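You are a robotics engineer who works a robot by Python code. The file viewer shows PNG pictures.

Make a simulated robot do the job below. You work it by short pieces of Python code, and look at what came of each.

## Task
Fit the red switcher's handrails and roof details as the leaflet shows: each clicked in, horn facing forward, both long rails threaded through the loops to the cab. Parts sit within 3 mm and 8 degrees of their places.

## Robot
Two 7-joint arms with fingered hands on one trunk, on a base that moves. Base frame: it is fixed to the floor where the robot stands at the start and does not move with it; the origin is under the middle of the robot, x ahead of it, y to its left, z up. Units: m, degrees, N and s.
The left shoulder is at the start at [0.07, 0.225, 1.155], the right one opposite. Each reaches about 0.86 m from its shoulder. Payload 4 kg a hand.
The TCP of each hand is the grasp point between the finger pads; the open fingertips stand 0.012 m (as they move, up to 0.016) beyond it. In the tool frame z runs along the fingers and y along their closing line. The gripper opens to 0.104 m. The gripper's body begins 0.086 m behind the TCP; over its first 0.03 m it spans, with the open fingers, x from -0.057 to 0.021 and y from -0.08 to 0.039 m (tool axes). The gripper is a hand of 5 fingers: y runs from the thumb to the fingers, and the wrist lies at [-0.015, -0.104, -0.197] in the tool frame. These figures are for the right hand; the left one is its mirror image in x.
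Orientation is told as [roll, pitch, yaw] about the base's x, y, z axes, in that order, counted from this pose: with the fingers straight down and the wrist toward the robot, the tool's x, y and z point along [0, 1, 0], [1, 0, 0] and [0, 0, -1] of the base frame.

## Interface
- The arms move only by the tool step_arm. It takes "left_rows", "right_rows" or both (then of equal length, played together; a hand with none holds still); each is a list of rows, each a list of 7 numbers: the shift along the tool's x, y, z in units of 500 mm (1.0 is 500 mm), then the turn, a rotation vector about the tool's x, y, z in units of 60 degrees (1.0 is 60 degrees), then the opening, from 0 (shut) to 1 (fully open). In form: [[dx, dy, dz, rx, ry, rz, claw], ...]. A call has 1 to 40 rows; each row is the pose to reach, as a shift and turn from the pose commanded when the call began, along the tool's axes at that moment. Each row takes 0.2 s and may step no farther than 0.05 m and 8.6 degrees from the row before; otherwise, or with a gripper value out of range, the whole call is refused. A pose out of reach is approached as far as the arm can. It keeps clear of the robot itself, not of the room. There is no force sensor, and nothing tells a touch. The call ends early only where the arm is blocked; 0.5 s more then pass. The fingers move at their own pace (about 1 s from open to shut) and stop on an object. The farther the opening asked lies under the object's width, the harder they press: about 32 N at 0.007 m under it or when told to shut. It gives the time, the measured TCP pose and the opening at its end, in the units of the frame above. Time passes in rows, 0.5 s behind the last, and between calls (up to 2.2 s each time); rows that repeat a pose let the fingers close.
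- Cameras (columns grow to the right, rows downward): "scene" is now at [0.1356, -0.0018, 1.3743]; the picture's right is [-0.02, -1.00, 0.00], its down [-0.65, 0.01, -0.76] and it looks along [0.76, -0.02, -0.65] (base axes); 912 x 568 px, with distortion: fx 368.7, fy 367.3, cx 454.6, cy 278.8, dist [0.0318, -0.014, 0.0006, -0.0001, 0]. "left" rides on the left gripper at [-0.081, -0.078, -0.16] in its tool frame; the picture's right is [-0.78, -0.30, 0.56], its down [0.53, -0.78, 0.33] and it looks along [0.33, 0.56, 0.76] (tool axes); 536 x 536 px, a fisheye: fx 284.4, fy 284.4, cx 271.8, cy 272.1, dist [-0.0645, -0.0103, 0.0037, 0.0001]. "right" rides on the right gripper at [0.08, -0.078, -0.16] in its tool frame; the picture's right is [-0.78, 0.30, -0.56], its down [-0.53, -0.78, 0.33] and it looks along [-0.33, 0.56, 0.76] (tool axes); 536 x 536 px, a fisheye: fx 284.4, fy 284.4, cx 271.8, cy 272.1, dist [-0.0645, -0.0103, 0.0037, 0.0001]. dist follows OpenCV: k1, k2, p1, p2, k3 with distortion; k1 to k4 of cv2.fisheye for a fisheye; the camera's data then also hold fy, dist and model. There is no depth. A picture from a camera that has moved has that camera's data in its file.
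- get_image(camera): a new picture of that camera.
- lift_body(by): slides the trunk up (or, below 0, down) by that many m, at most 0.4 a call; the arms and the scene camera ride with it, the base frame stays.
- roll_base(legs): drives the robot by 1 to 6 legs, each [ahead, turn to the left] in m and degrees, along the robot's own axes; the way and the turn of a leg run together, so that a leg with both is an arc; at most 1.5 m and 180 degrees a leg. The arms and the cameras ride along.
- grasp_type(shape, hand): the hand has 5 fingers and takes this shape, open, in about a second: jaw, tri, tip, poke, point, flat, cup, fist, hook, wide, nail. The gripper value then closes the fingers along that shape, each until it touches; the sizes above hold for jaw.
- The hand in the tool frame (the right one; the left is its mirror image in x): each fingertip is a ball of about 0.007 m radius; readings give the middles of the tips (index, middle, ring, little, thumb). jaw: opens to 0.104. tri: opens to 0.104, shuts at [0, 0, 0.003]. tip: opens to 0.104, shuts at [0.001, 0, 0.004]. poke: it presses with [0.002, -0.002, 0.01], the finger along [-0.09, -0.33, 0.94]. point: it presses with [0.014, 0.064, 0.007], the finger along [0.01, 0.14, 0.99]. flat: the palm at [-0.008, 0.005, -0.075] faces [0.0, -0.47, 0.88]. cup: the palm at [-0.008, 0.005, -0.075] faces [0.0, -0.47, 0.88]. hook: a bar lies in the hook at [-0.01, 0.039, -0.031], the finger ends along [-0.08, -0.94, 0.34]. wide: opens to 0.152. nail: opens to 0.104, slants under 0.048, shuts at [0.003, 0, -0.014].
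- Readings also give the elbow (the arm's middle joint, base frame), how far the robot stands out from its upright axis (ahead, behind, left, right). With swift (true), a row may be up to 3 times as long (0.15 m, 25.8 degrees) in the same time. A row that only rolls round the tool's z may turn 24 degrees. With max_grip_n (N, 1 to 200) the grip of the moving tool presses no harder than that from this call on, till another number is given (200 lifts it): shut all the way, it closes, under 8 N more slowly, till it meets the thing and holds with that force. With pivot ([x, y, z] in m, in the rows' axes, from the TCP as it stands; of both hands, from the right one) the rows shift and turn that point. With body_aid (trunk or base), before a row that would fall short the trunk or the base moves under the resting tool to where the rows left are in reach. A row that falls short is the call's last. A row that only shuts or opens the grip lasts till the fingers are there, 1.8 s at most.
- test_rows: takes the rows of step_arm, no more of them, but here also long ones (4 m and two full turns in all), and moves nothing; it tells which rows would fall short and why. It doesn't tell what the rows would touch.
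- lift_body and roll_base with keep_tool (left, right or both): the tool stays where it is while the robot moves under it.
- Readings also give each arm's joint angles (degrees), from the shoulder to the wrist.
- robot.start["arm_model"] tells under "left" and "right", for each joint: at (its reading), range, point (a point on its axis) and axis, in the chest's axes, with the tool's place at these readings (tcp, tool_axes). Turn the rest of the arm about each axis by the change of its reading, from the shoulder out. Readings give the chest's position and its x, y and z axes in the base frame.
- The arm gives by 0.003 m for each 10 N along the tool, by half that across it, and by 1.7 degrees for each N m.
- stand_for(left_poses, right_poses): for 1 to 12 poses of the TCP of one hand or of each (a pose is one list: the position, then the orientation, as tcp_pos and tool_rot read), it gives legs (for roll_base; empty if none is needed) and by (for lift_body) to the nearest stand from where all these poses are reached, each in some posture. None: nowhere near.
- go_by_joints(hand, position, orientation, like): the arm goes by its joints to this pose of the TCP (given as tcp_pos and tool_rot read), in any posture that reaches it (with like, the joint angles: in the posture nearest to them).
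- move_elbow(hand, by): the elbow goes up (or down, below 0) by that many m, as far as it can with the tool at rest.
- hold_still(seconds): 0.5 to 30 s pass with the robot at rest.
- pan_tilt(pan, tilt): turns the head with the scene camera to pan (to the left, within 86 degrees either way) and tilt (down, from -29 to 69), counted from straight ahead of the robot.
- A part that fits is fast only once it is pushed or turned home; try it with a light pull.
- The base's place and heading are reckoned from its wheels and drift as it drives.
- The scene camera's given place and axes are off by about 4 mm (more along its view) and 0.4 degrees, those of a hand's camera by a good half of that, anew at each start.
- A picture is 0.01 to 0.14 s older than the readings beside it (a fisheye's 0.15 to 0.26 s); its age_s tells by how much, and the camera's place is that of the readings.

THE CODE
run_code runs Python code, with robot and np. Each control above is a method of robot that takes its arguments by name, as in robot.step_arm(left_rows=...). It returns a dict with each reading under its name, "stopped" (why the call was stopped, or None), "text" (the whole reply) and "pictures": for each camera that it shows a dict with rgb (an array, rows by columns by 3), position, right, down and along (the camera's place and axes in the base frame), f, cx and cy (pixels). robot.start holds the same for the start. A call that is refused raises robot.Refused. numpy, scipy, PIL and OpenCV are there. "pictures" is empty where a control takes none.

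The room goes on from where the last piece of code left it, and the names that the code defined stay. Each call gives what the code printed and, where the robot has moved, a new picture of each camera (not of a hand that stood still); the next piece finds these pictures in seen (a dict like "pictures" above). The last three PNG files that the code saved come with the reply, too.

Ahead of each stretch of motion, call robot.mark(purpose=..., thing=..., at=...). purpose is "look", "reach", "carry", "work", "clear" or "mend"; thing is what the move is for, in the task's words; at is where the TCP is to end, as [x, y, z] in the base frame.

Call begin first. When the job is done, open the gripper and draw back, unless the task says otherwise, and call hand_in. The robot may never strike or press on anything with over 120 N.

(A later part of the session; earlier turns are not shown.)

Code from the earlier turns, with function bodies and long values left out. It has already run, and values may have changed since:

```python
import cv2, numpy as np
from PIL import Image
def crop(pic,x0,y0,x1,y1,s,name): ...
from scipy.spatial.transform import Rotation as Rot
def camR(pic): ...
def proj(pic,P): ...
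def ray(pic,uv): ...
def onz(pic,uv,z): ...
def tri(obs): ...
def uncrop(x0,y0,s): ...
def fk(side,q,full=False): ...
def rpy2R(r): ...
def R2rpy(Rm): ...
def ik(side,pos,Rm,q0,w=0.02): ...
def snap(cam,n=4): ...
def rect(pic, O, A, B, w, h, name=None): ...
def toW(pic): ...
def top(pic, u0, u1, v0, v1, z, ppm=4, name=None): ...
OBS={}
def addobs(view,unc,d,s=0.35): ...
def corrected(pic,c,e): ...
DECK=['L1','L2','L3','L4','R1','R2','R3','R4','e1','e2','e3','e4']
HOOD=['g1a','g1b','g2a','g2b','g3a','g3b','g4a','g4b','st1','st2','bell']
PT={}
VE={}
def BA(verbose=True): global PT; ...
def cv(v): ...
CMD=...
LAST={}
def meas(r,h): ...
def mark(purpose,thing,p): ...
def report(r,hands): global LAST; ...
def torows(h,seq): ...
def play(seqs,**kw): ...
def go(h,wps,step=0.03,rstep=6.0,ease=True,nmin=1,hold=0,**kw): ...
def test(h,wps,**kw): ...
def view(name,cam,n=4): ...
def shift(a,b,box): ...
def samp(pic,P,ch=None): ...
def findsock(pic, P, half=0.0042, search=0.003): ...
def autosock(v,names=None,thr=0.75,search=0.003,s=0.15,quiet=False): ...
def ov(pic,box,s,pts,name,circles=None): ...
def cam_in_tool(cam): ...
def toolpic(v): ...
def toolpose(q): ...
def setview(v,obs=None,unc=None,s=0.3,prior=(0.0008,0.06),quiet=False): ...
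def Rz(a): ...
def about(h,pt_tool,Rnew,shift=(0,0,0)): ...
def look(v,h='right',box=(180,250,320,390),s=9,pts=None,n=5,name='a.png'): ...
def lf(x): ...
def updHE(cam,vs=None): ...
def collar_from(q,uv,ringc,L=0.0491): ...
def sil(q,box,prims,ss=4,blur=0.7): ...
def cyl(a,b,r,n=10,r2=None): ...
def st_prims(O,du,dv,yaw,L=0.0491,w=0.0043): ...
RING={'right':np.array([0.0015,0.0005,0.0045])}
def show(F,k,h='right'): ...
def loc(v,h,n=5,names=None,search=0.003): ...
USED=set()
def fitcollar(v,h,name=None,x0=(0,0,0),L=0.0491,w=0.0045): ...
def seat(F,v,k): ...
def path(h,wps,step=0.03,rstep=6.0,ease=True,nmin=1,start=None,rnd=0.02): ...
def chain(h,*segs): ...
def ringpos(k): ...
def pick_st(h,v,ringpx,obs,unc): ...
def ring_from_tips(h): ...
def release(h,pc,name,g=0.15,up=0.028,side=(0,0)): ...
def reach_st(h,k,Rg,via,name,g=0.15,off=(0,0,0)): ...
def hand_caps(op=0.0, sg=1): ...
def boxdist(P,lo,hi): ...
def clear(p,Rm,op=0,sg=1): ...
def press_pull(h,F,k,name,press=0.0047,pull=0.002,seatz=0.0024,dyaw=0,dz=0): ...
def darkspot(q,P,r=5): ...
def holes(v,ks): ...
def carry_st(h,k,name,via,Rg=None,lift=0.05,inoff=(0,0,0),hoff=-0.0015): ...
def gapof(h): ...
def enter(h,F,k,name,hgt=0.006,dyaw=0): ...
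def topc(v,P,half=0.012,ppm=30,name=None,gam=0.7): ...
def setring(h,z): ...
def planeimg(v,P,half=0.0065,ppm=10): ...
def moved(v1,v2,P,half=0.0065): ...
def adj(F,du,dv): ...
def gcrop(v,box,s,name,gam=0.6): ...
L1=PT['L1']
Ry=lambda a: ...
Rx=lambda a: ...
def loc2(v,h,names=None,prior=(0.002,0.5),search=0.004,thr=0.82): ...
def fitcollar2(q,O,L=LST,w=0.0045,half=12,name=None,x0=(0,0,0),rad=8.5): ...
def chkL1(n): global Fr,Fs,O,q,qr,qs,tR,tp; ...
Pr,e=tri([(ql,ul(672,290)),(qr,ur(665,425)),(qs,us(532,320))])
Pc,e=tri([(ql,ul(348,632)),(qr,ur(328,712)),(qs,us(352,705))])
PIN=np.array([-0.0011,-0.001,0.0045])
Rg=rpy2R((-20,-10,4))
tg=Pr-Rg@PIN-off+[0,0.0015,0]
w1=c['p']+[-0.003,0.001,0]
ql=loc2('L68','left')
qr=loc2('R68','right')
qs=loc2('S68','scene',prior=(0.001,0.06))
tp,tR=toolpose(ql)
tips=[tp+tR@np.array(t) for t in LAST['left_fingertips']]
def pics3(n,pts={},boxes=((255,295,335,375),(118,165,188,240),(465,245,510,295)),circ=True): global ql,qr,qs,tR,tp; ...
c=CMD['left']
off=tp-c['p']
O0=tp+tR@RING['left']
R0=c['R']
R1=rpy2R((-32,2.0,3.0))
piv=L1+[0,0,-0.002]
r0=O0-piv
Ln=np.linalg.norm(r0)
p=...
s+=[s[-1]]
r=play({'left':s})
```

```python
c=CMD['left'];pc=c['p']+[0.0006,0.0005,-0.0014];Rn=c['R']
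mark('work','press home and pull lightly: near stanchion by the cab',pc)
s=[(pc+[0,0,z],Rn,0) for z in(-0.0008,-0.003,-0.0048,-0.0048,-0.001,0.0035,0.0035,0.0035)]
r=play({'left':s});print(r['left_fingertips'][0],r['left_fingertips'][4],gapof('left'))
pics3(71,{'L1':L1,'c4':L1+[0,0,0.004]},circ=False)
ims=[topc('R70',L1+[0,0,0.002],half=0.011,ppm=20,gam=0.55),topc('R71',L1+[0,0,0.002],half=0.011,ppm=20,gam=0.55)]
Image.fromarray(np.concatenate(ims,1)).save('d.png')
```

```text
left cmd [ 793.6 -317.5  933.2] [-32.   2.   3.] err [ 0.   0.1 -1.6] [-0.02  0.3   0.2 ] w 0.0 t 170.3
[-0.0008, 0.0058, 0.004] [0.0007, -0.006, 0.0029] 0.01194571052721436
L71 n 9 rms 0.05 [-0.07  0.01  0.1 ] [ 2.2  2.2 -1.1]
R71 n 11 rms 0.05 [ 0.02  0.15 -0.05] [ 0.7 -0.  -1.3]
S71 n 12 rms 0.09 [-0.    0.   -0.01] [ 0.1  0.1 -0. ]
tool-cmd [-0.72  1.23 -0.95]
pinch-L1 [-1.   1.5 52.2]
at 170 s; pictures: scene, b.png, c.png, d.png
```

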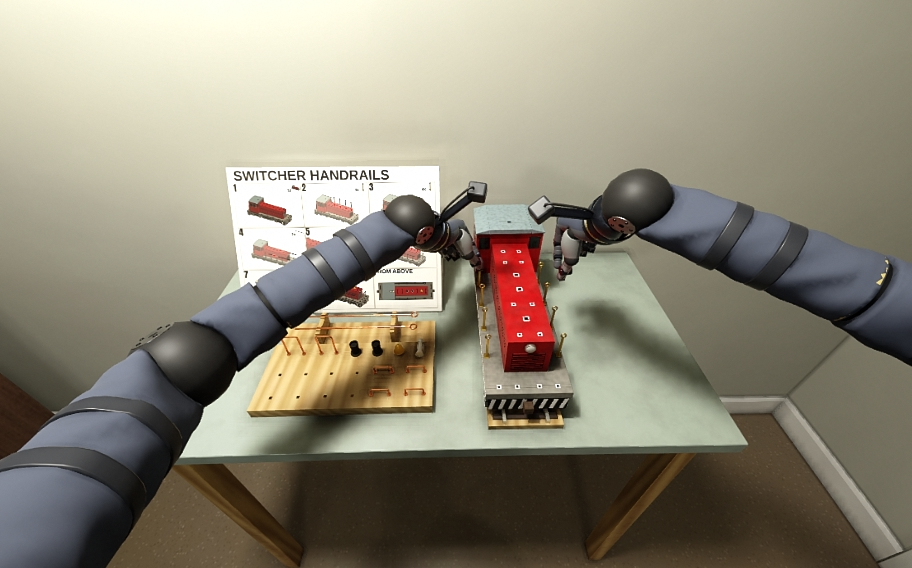

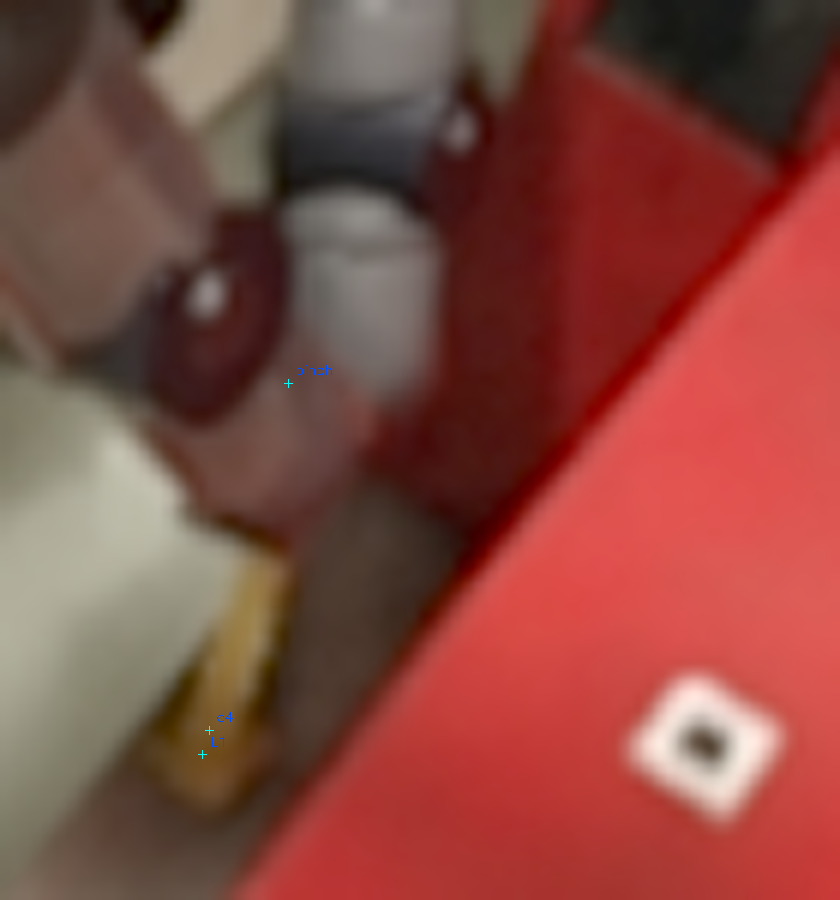

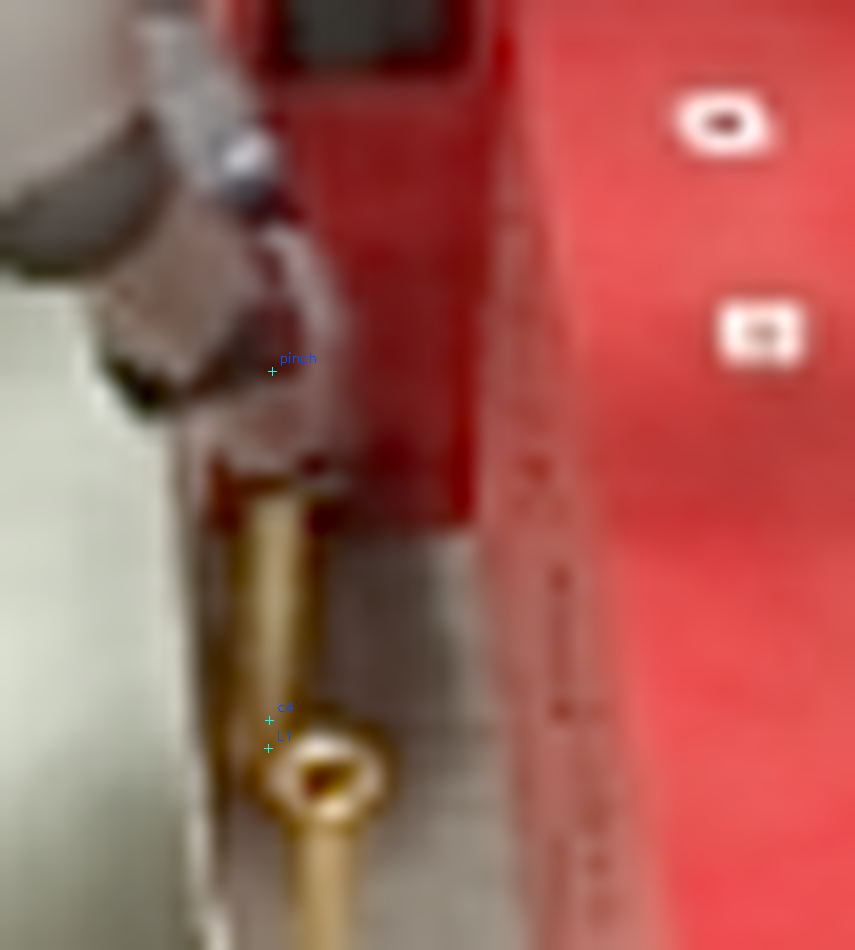

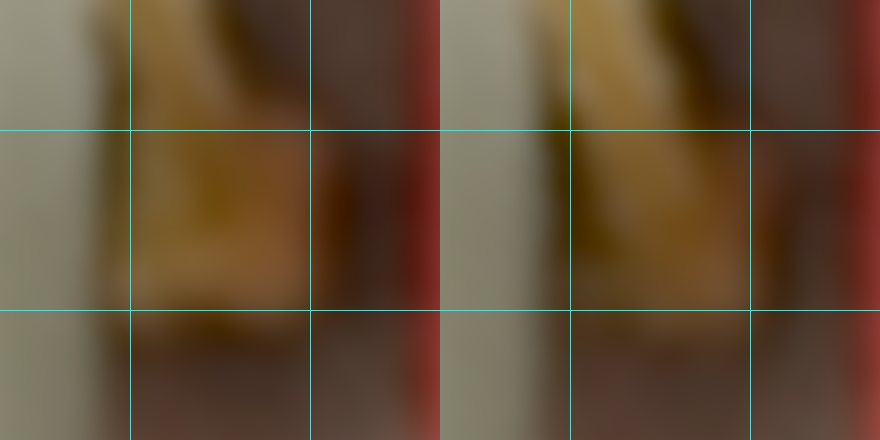

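```python
USED.add('L1');c=CMD['left'];p0=c['p']-[0,0,0.002];R0=c['R']
hov=np.array([0.712,-0.166,0.905])
s=[(p0,R0,0.12),(p0,R0,0.12),(p0+[-0.0005,0.005,0.003],R0,0.12),(p0+[-0.002,0.017,0.010],R0,0.12)]
s+=path('left',[(p0+[-0.02,0.06,0.02],rpy2R((-24,0,2)),0.12),(hov,rpy2R((0,0,0)),0.12)],start=s[-1],step=0.035,rstep=7);s+=[s[-1]]
print([min(clear(p,Rm,0.006,-1).values()) for p,Rm,g in s])
mark('clear','near stanchion by the cab; then on to the long rails',hov)
r=play({'left':s})
mark('reach','long rail',hov)
r=robot.grasp_type(shape='tri',hand='left');CMD['left']['g']=1.0;report(r,['left']);print(r['left_fingertips'])
view('L72','left',8);view('S72','scene',8);view('R72','right',8)
gcrop('L72',(0,0,536,536),2,'a.png',0.8)
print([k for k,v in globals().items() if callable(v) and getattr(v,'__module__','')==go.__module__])
```

```text
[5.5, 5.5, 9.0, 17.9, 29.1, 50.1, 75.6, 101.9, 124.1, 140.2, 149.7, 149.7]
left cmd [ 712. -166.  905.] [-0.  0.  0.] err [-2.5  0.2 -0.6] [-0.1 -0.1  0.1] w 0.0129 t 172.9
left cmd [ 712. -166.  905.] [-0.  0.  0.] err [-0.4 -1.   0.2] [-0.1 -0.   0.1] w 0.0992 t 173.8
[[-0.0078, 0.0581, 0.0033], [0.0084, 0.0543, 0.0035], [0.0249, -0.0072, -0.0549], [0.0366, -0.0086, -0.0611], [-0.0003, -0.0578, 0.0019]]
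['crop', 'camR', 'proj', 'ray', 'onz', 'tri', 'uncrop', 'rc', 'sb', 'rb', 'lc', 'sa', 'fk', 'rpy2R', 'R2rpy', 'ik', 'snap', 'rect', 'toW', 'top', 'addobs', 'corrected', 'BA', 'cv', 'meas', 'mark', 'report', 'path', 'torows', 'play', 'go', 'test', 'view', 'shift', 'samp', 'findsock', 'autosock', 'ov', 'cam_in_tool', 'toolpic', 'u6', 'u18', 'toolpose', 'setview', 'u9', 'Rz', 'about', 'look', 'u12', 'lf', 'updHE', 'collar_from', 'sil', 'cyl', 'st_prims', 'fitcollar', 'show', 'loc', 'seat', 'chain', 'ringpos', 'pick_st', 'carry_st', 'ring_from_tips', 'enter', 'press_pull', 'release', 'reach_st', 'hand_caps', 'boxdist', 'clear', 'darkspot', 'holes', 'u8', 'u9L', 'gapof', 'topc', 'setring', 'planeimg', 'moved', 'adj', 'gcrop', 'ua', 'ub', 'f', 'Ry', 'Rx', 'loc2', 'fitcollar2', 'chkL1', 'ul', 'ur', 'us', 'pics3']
at 174 s; pictures: scene, left, a.png
```

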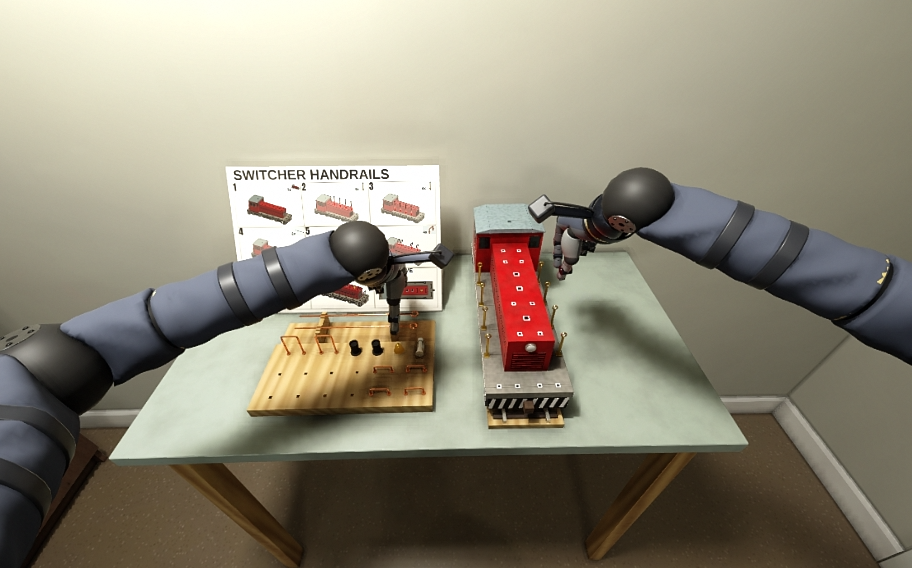

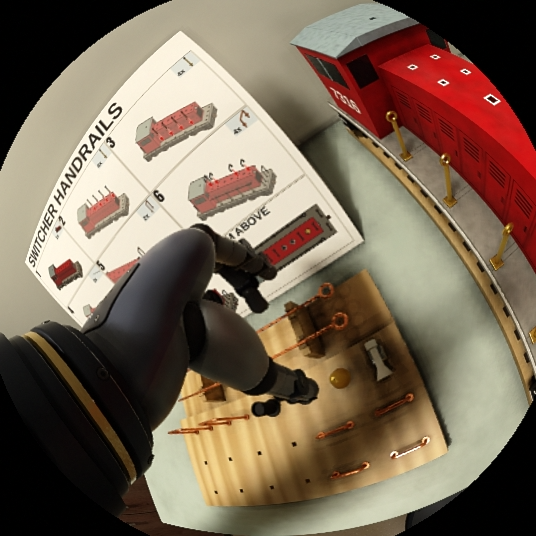

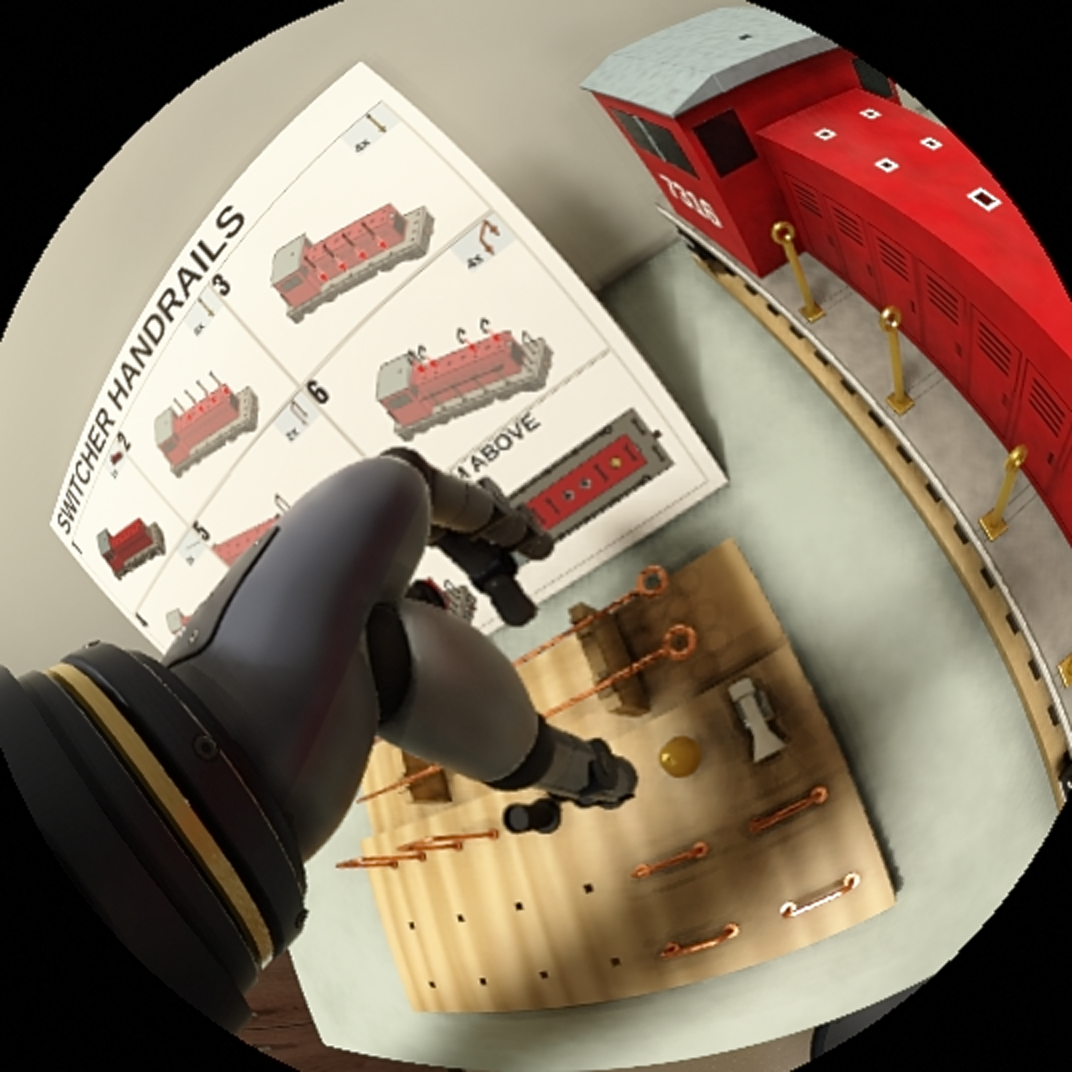

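```python
HK=['h00','h01','h02','h03','h10','h11','h12','h13']
holes('L72',HK);autosock('L72',['g1a','g1b','g2a','g2b','st1'],thr=0.7,search=0.005);setview('L72',prior=(0.002,0.3))
print([(k,(proj(cv('L72'),PT[k])[0]-OBS[(v,k)][0]).round(2)) for v,k in OBS if v=='L72'])
autosock('R72',HOOD+DECK[8:],quiet=True,thr=0.82);setview('R72',prior=(0.002,0.3));autosock('S72',HOOD+DECK[8:],quiet=True,thr=0.82);holes('S72',HK);setview('S72',prior=(0.001,0.06))
gcrop('L72',(250,260,410,400),6,'a.png',0.6)
gcrop('L72',(370,95,536,290),5,'b.png',0.8)
```

```text
h00 [-0.78  1.16] h01 [0.09 1.46] h02 [0.18 1.85] h03 [-1.26  1.46] h10 [-0.86  0.85] h11 [-0.94  1.25] h12 [-1.07  1.33] h13 [-1.01  1.69] 
L72 g1a:0.96(-1.6,0.8) g1b:0.95(-1.5,0.7) g2a:0.97(-1.6,0.7) g2b:0.96(-1.6,0.7) st1:0.96(-1.6,0.7)
L72 n 13 rms 0.31 [-0.02  0.13 -0.07] [ 1.9 -0.6 -0.3]
[('h00', array([-0.02, -0.09])), ('h01', array([-0.92, -0.25])), ('h02', array([-1.04, -0.47])), ('h03', array([0.36, 0.11])), ('h10', array([0.03, 0.3 ])), ('h11', array([0.08, 0.06])), ('h12', array([0.19, 0.17])), ('h13', array([0.13, 0.01])), ('g1a', array([-0.02, -0.1 ])), ('g1b', array([ 0.02, -0.  ])), ('g2a', array([-0.02, -0.02])), ('g2b', array([-0.02,  0.04])), ('st1', array([-0.02,  0.07]))]
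R72 n 11 rms 0.05 [0.04 0.07 0.  ] [ 1.  -0.4 -1.4]
h00 [-0.33 -0.49] h01 [1.48 1.62] h02 [0.81 1.87] h03 [-0.34 -0.5 ] h10 [-0.16 -0.71] h11 [-0.27 -0.41] h12 [-0.25 -0.51] h13 [-0.07  0.13] 
S72 n 20 rms 0.55 [-0.06  0.02 -0.07] [0.5 0.2 0.2]
at 174 s; pictures: a.png, b.png
```

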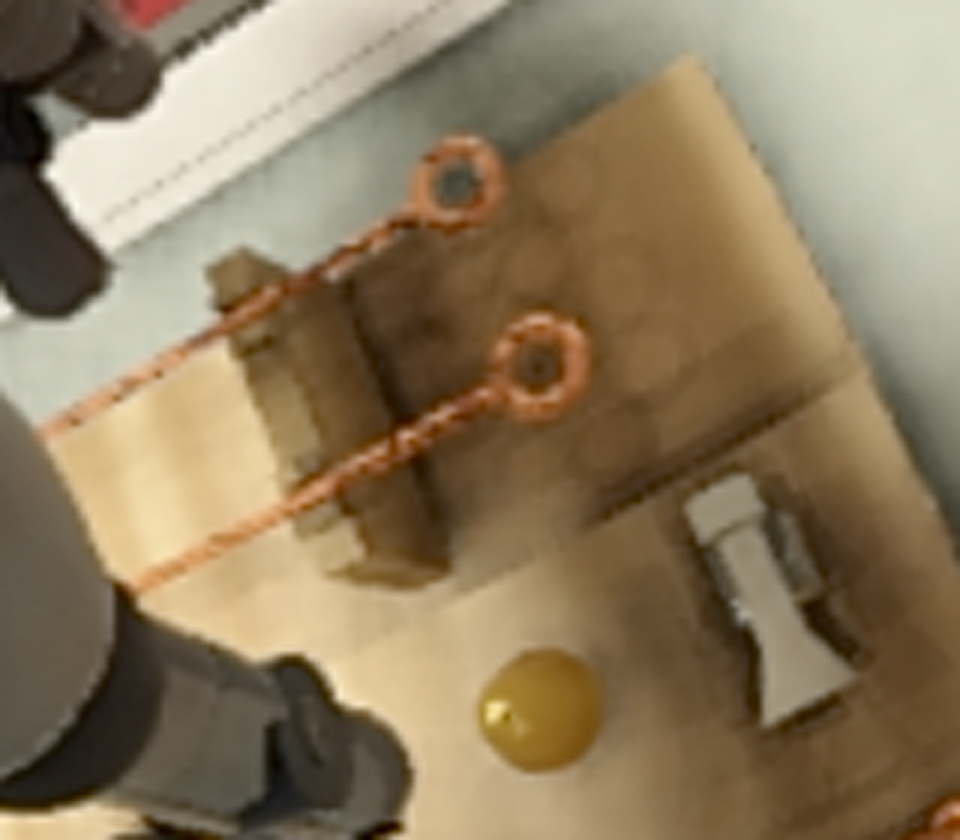

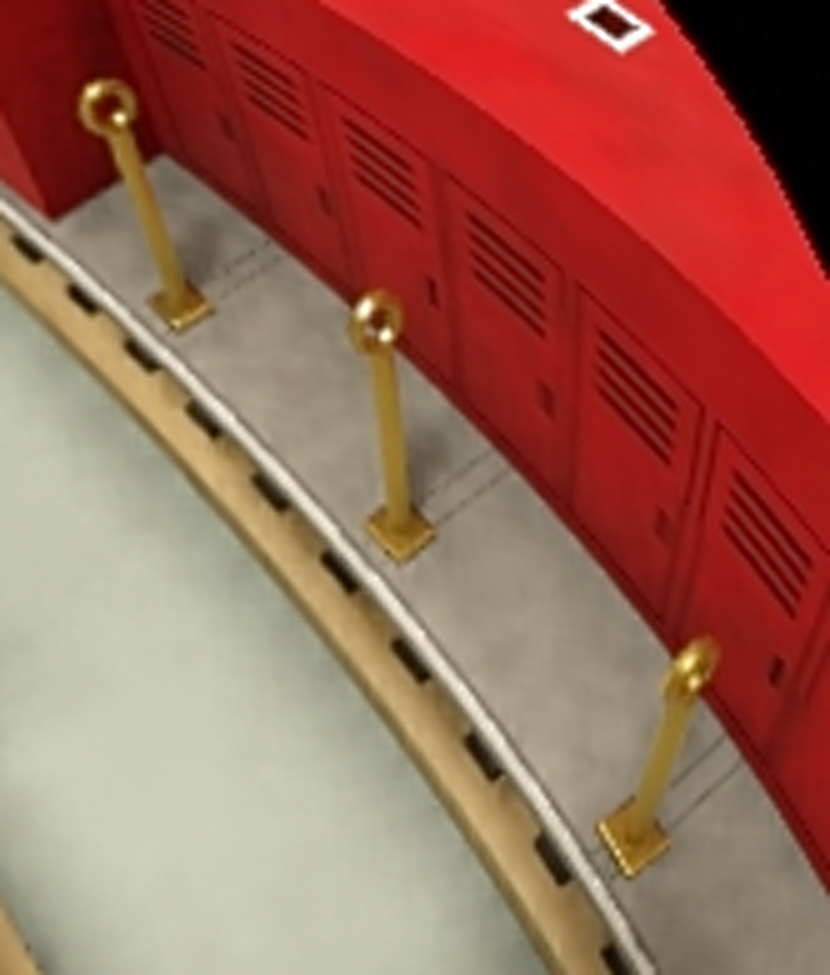

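```python
for v in('L72','S72'):
    for k in('h01','h02'):
        P=onz(cv(v),OBS[(v,k)][0],0.8172)[0];print(v,k,P*1000,PT[k]*1000)
print({k:(PT[k]*1000).round(1) for k in HK})
for v in('L72','S72'):
    for k in('h01','h02'): OBS.pop((v,k))
setview('L72',prior=(0.002,0.3));setview('S72',prior=(0.001,0.06))
pts={k:PT[k]+[0,0,0.0495] for k in('L1','L2','L3','L4','R1','R2','R3','R4')}
ov(cv('S72'),(468,252,578,362),9,{'_'+k:p for k,p in pts.items()},'a.png')
ov(cv('L72'),(370,95,536,290),5,{'_'+k:p for k,p in pts.items()},'b.png')
gcrop('S72',(280,300,440,365),7,'c.png',0.8)
```

```text
L72 h01 [583.5353  -4.9922 817.2   ] [584.   -3.7 817.2]
L72 h02 [583.1876 -49.805  817.2   ] [584.  -48.7 817.2]
S72 h01 [580.4254  -7.4547 817.2   ] [584.   -3.7 817.2]
S72 h02 [580.0462 -51.2454 817.2   ] [584.  -48.7 817.2]
{'h00': array([584. ,  41.3, 817.2]), 'h01': array([584. ,  -3.7, 817.2]), 'h02': array([584. , -48.7, 817.2]), 'h03': array([584. , -93.7, 817.2]), 'h10': array([629. ,  41.3, 817.2]), 'h11': array([629. ,  -3.7, 817.2]), 'h12': array([629. , -48.7, 817.2]), 'h13': array([629. , -93.7, 817.2])}
L72 n 11 rms 0.09 [-0.02  0.02 -0.12] [ 1.6 -1.1 -0.4]
S72 n 18 rms 0.12 [-0.04  0.02 -0.12] [ 0.4  0.2 -0. ]
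at 174 s; pictures: a.png, b.png, c.png
```

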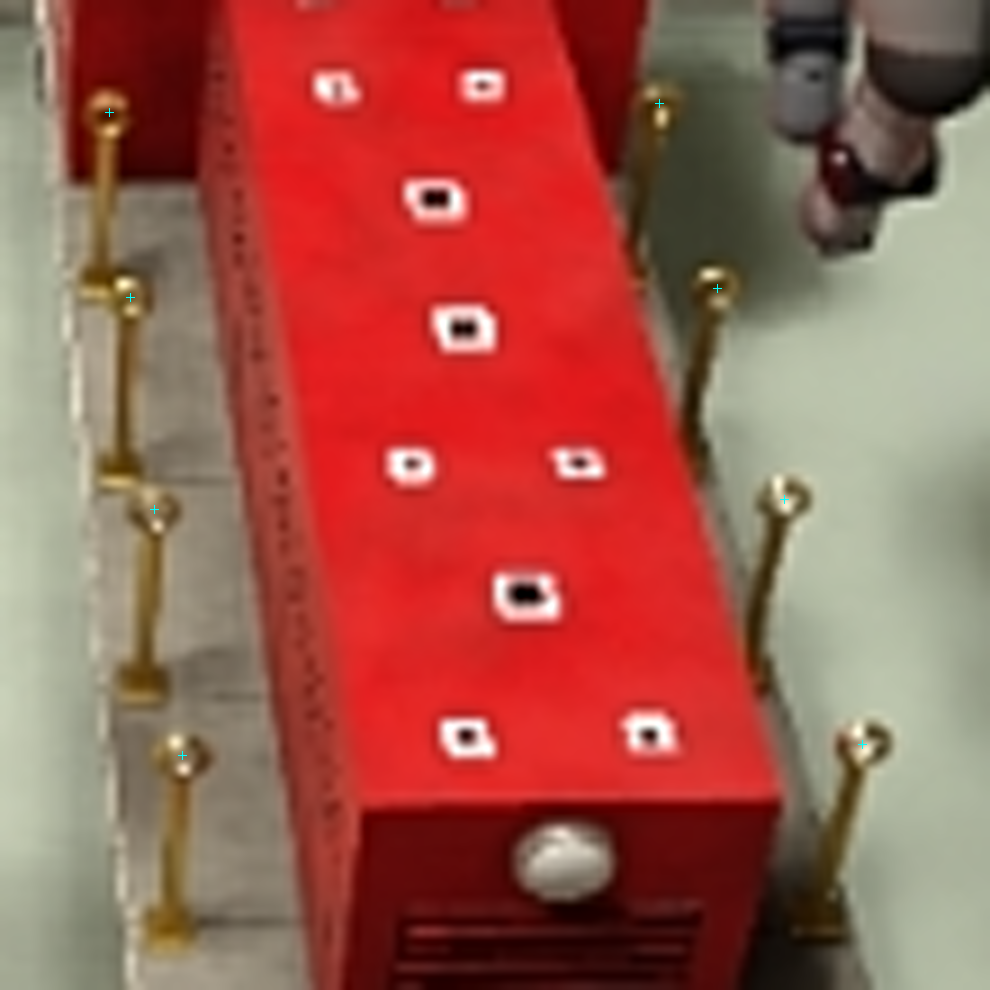

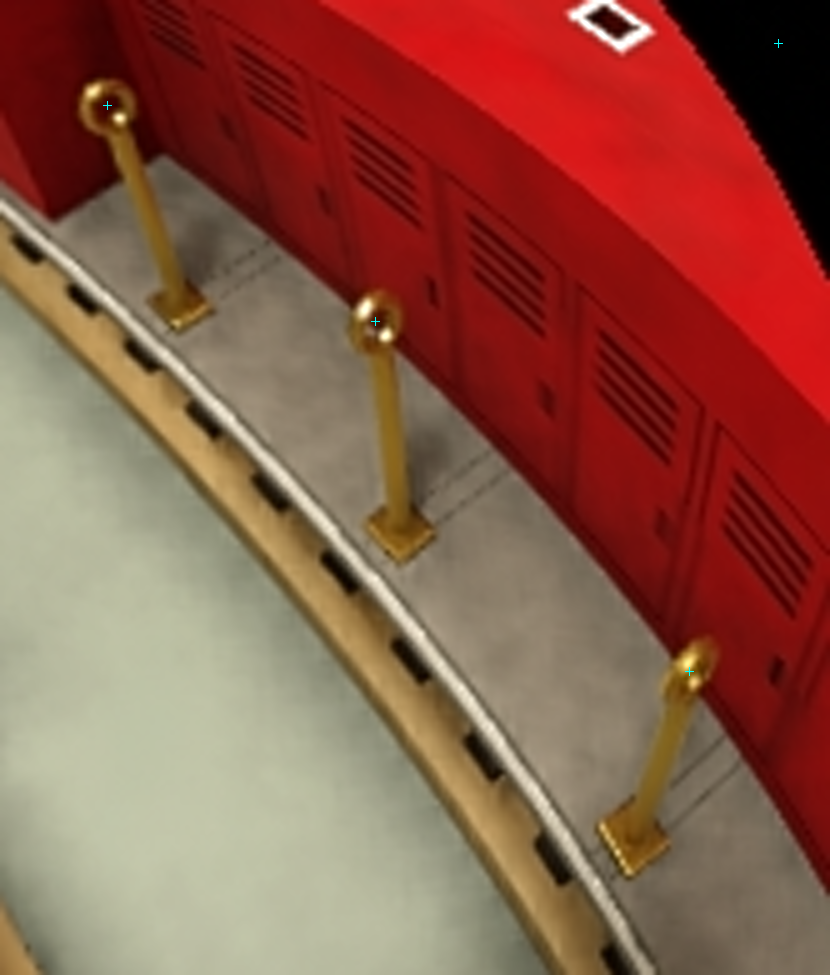

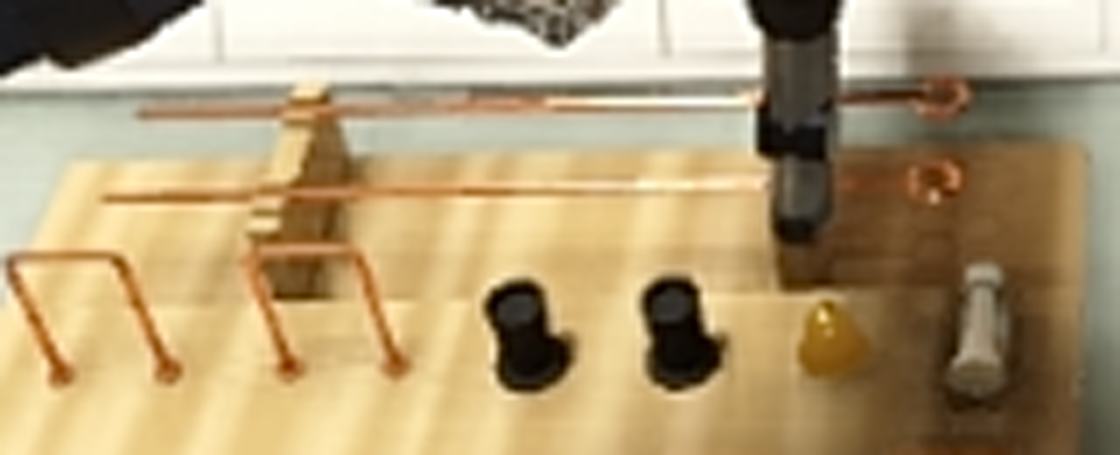

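```python
ql,qs,qr=cv('L72'),cv('S72'),cv('R72');ul=uncrop(250,260,6);us=uncrop(280,300,7)
rg1,e=tri([(ql,ul(541,364)),(qs,us(935,182))]);print(rg1*1000,e)
rg2,e=tri([(ql,ul(457,181)),(qs,us(942,97))]);print(rg2*1000,e)
t1,e=tri([(ql,np.array([179-.25,400-.25])),(qs,us(103,198))]);print(t1*1000,e)
z=(rg1[2]+rg2[2])/2
print('tips',onz(qs,us(103,198),z)*1000,onz(qs,us(138,114),z)*1000)
for xy in((140,586),(300,503),(480,402),(50,432),(230,321),(400,230)): print(xy,(onz(ql,ul(*xy),z)[0]*1000).round(1))
q=dict(ql);q['rgb']=(255*(q['f32']/255)**0.6).astype(np.uint8)
im=top(q,0.69,0.78,-0.21,-0.11,z,9)
for u in range(690,781,10): cv2.line(im,(0,(780-u)*9),(12,(780-u)*9),(0,255,255),1);cv2.putText(im,str(u),(14,(780-u)*9+4),0,0.4,(0,0,255),1)
for v in range(-210,-109,10): cv2.line(im,((-110-v)*9,0),((-110-v)*9,12),(0,255,255),1);cv2.putText(im,str(v),((-110-v)*9-14,24),0,0.4,(0,0,255),1)
Image.fromarray(im).save('a.png')
c=proj(qr,[0.733,-0.16,0.84])[0].astype(int);print(c);gcrop('R72',(0,175,70,265),11,'b.png',0.7)
```

```text
[ 717.9328 -189.3732  837.822 ] [array([-0.1,  0. ]), array([0., 0.])]
[ 750.8708 -189.2402  837.2544] [array([-0.2,  0. ]), array([0.1, 0. ])]
[718.5334  37.1711 837.6024] [array([-0.2, -0.1]), array([0.1, 0.1])]
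tips [[718.8818  37.4114 837.5382]] [[750.463   37.3954 837.5382]]
(140, 586) [ 717.6 -115.2  837.5]
(300, 503) [ 717.5 -146.3  837.5]
(480, 402) [ 717.6 -178.7  837.5]
(50, 432) [ 749.7 -107.9  837.5]
(230, 321) [ 750.5 -146.   837.5]
(400, 230) [ 748.7 -178.   837.5]
[ 16 215]
at 174 s; pictures: a.png, b.png
```

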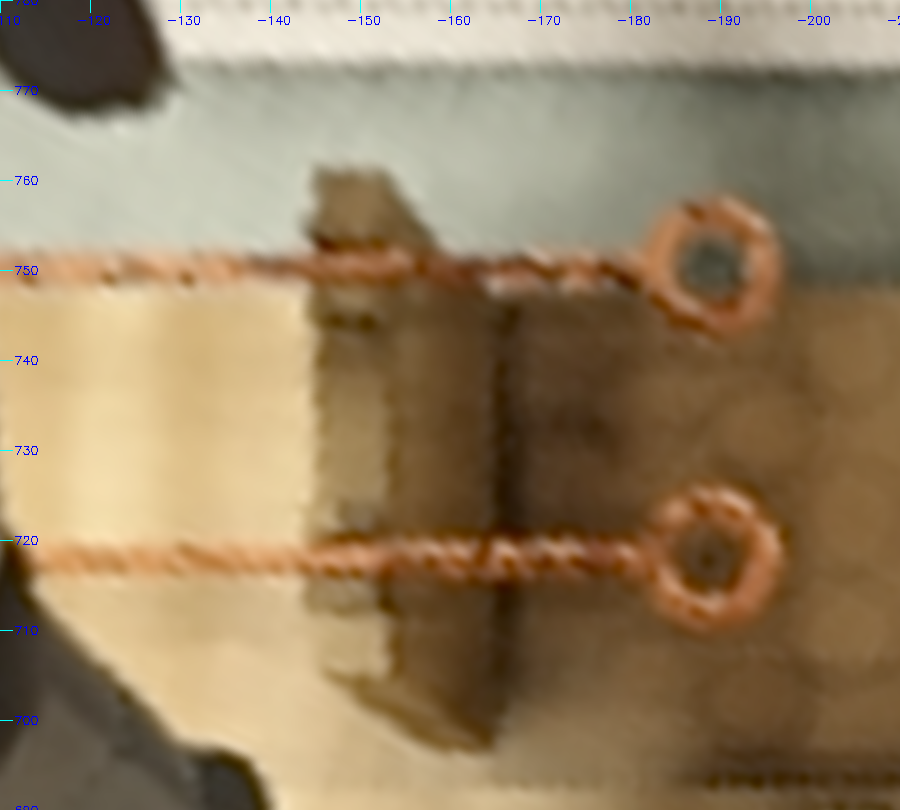

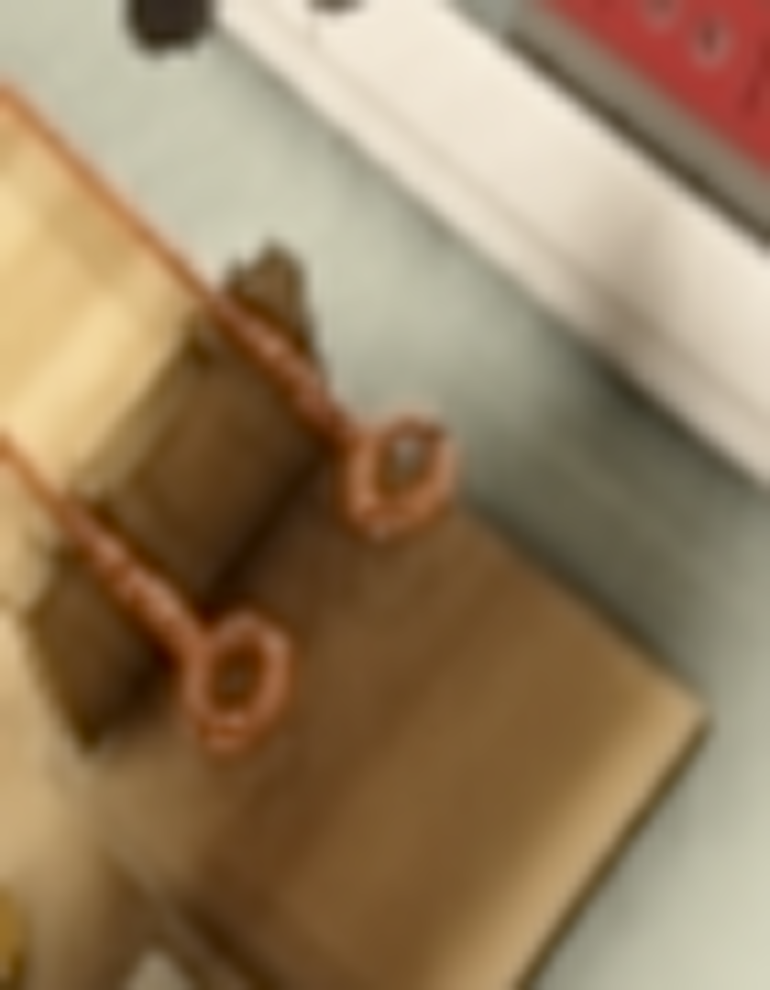

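```python
tp,tR=toolpose(cv('L72'));off=tp-CMD['left']['p'];print('tool-cmd',off*1000,R2rpy(tR))
PT['rg1']=rg1;PT['rg2']=rg2
G1=np.array([0.7177,-0.1686,0.8376]);Rg=rpy2R((0,0,0));TRI=np.array([0.0003,-0.0005,0.0033])
tg=G1-Rg@TRI-off
s=path('left',[(tg+[0,0,0.011],Rg,0.13)],step=0.02,nmin=5);s+=[s[-1]]
mark('reach','long rail',tg)
r=play({'left':s},max_grip_n=4);print(r['left_fingertips'])
def locb(v,h='left',ks=('h03','h13','h12','h11','h10','h00')):
    view(v,h,8);holes(v,ks);autosock(v,['g1a','g1b','g2a','g2b','st1'],thr=0.85,search=0.005);setview(v,prior=(0.002,0.2));return cv(v)
ql=locb('L73');tp,tR=toolpose(ql);print('tool-cmd',(tp-CMD['left']['p'])*1000,R2rpy(tR),'grip pt in tool',tR.T@(G1-tp)*1000)
tips=[tp+tR@np.array(t) for t in LAST['left_fingertips']]
qq=dict(ql);qq['rgb']=(255*(qq['f32']/255)**0.55).astype(np.uint8);ov(qq,(230,265,370,395),7,{'G':G1,'rg1':rg1,'rg2':rg2},'a.png',[(tips[0],0.0063),(tips[1],0.0063),(tips[4],0.0075)]);
```

```text
tool-cmd [-1.1961 -0.6567  0.5072] [-0.2419  0.0263  0.2707]
left cmd [ 719.4 -168.2  851.4] [ 0.  0. -0.] err [-0.5  0.6 -1. ] [-0.1 -0.   0.1] w 0.0152 t 175.5
[[-0.009, 0.0133, 0.004], [0.0083, 0.0128, 0.0039], [0.0251, -0.0073, -0.0567], [0.0366, -0.0086, -0.0611], [0.0003, -0.0152, 0.0031]]
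h03 [-0.9   1.23] h13 [-0.83  1.6 ] h12 [-0.84  1.19] h11 [-0.7   0.91] h10 [-0.62  0.83] h00 [-0.56  0.95] 
L73 g1a:0.86(-1.7,0.8) [g2a:0.36] [g2b:0.26] [st1:0.22]
L73 n 7 rms 0.08 [-0.02  0.07 -0.09] [ 1.5 -0.8 -0.1]
tool-cmd [-0.4238 -1.0594 -0.2198] [-0.2591 -0.005   0.3005] grip pt in tool [ 0.7707 -1.2698 13.5696]
at 175 s; pictures: scene, left, a.png
```

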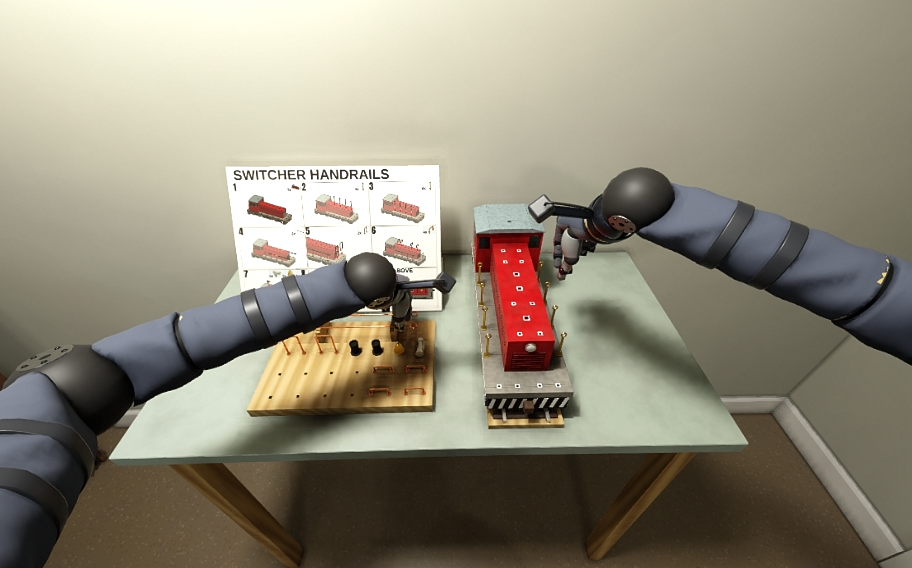

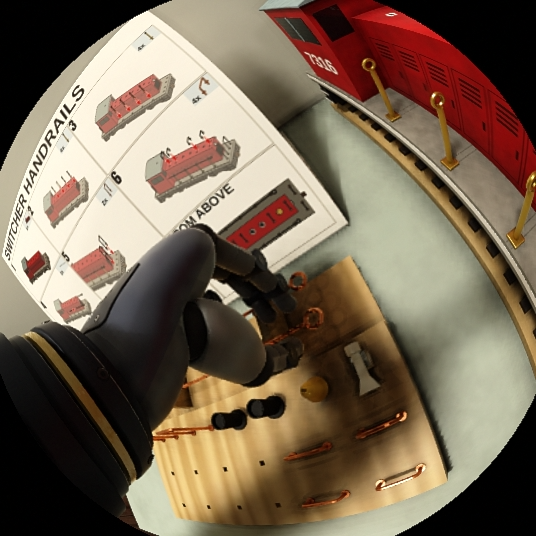

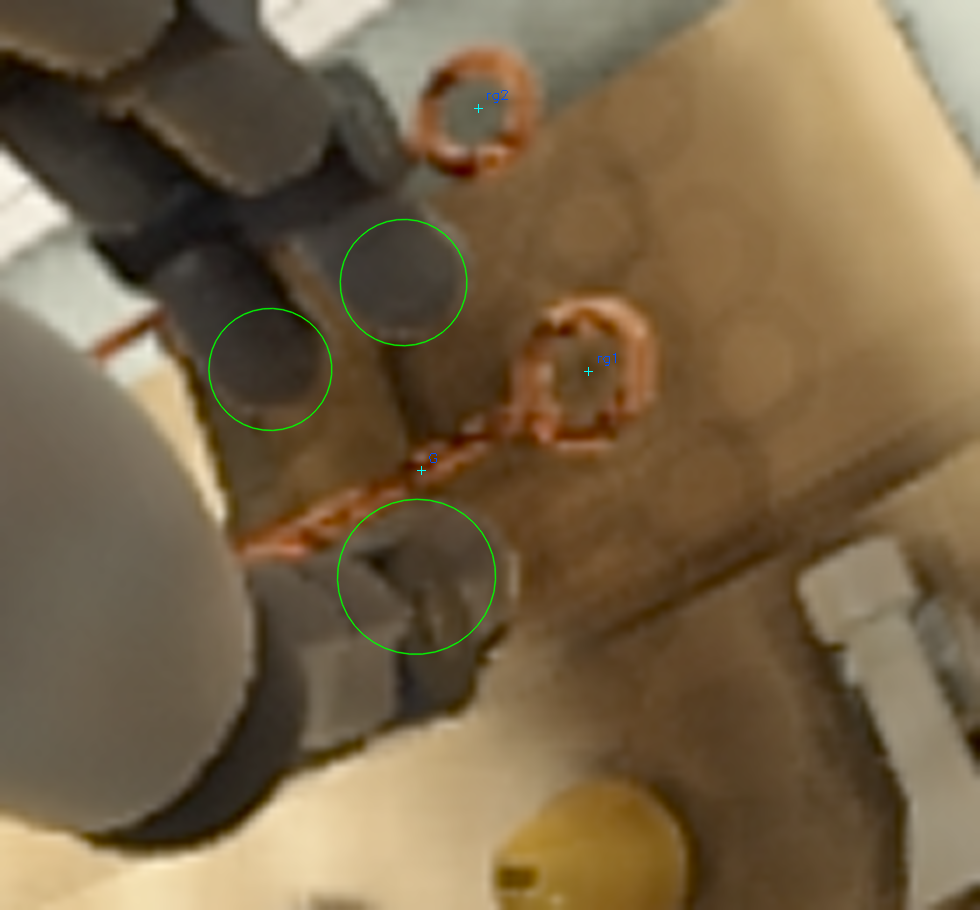

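```python
c=CMD['left'];p=c['p']+[-0.0003,0.0013,-0.0104];Rg=c['R']
mark('reach','long rail',p)
r=play({'left':[(p+[0,0,0.007],Rg,0.13),(p+[0,0,0.002],Rg,0.13),(p,Rg,0.13),(p,Rg,0.13),(p,Rg,0.0),(p,Rg,0.0)]},max_grip_n=4);print(r['left_fingertips'])
ql=locb('L74');tp,tR=toolpose(ql);print('tool-cmd',(tp-CMD['left']['p'])*1000,R2rpy(tR),'grip pt in tool',tR.T@(G1-tp)*1000)
tips=[tp+tR@np.array(t) for t in LAST['left_fingertips']]
qq=dict(ql);qq['rgb']=(255*(qq['f32']/255)**0.55).astype(np.uint8);ov(qq,(230,265,370,395),7,{'G':G1,'rg1':rg1,'rg2':rg2},'a.png',[(tips[0],0.0063),(tips[1],0.0063),(tips[4],0.0075)]);
view('S74','scene',8);autosock('S74',HOOD+DECK[8:],quiet=True,thr=0.82);holes('S74',['h00','h03','h10','h11','h12','h13']);setview('S74',prior=(0.001,0.06))
ov(cv('S74'),(280,300,440,365),7,{'t1':t1,'rg1':rg1},'b.png');
```

```text
left cmd [ 719.1 -166.9  841. ] [ 0.  0. -0.] err [-2.   0.5 -1.1] [-0.1  0.1  0.2] w 0.0 t 177.7
[[-0.009, 0.0053, 0.004], [0.0091, 0.0048, 0.0042], [0.0255, -0.0073, -0.0599], [0.0362, -0.0084, -0.0646], [0.0004, -0.0071, 0.0041]]
h03 [-1.07  0.79] h13 [-0.78  1.39] h12 [-0.68  1.09] h11 [-0.58  0.61] h10 [-0.33  0.57] h00 [-0.47  0.41] 
L74 [st1:0.26]
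L74 n 6 rms 0.08 [-0.04  0.02 -0.13] [ 1.3 -1.5  0.7]
tool-cmd [-1.9477 -1.3928  0.1655] [-0.3211 -0.0517  0.2052] grip pt in tool [-0.246   0.5474  3.5603]
h00 [-0.35 -0.62] h03 [-0.29 -0.56] h10 [-0.1  -0.74] h11 [-0.3 -0.5] h12 [-0.31 -0.59] h13 [0.96 1.48] 
S74 n 19 rms 0.37 [-0.04  0.02 -0.13] [ 0.3  0.3 -0.1]
at 187 s; pictures: scene, left, a.png, b.png
```

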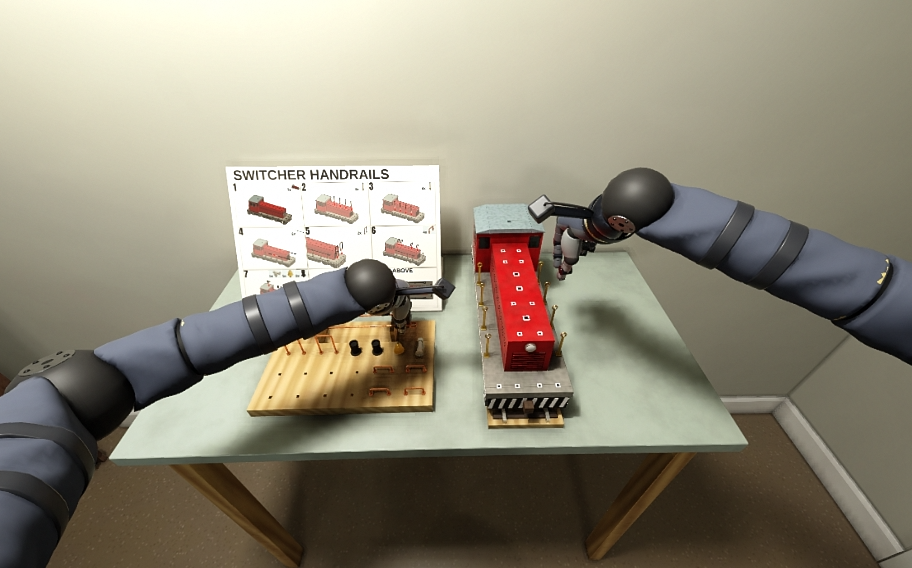

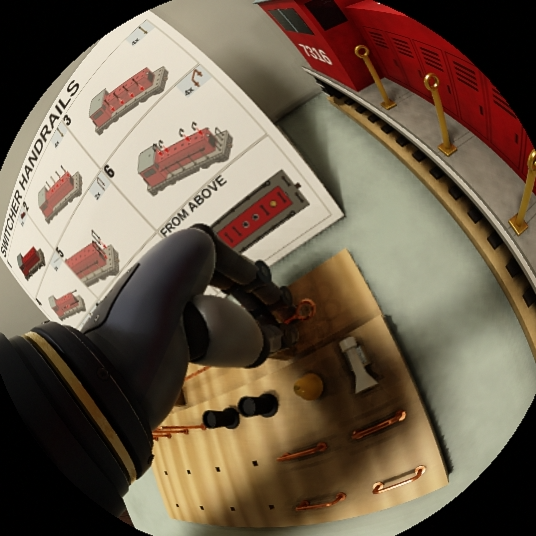

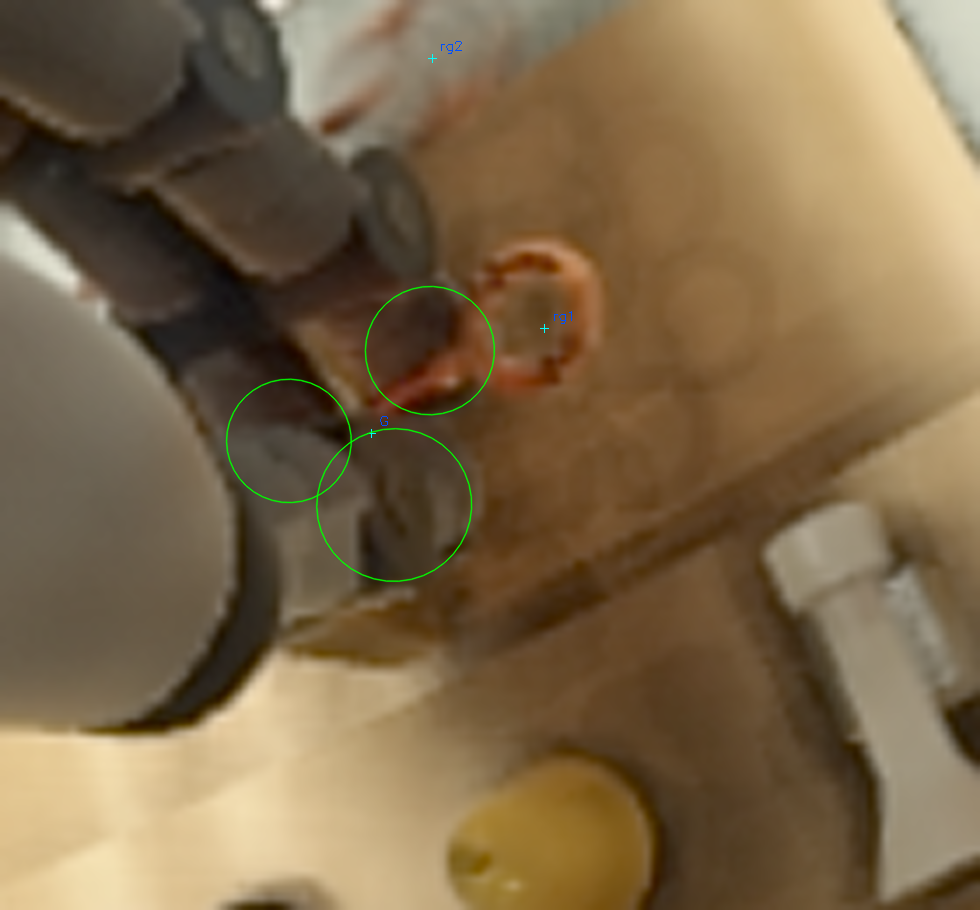

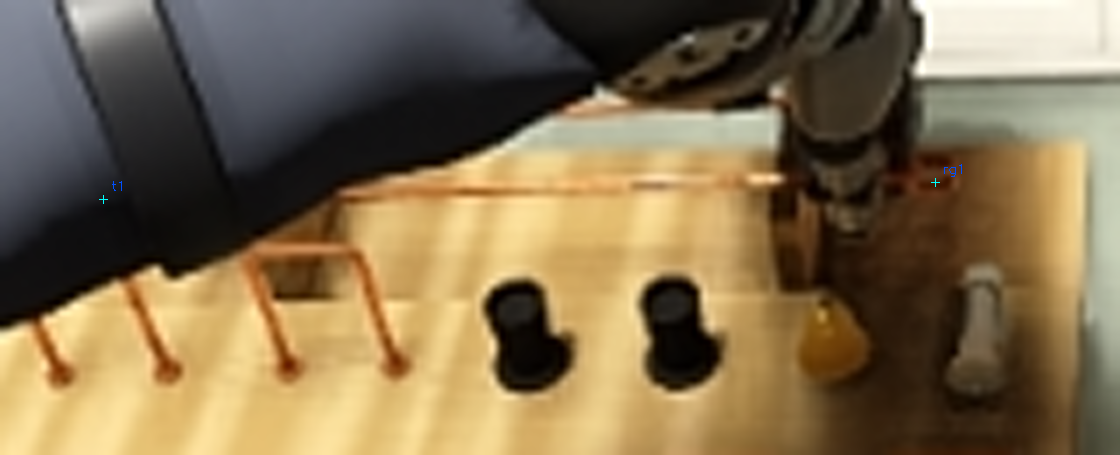

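```python
for i,cam in enumerate(('left','right','scene')):
    r=robot.get_image(camera=cam);print(r.get('time_s'),r['text'][:200])
view('L75','left',1);VE['L75']=VE['L74'];view('R75','right',1);VE['R75']=VE['R72']
gcrop('L75',(220,230,360,360),7,'a.png',0.6);gcrop('R75',(0,175,70,265),11,'b.png',0.7)
q=dict(cv('L75'));q['rgb']=seen['left']['rgb'];crop(q,220,230,360,360,7,'c.png')
```

```text
None taken
None taken
None taken
at 192 s; pictures: a.png, b.png, c.png
```

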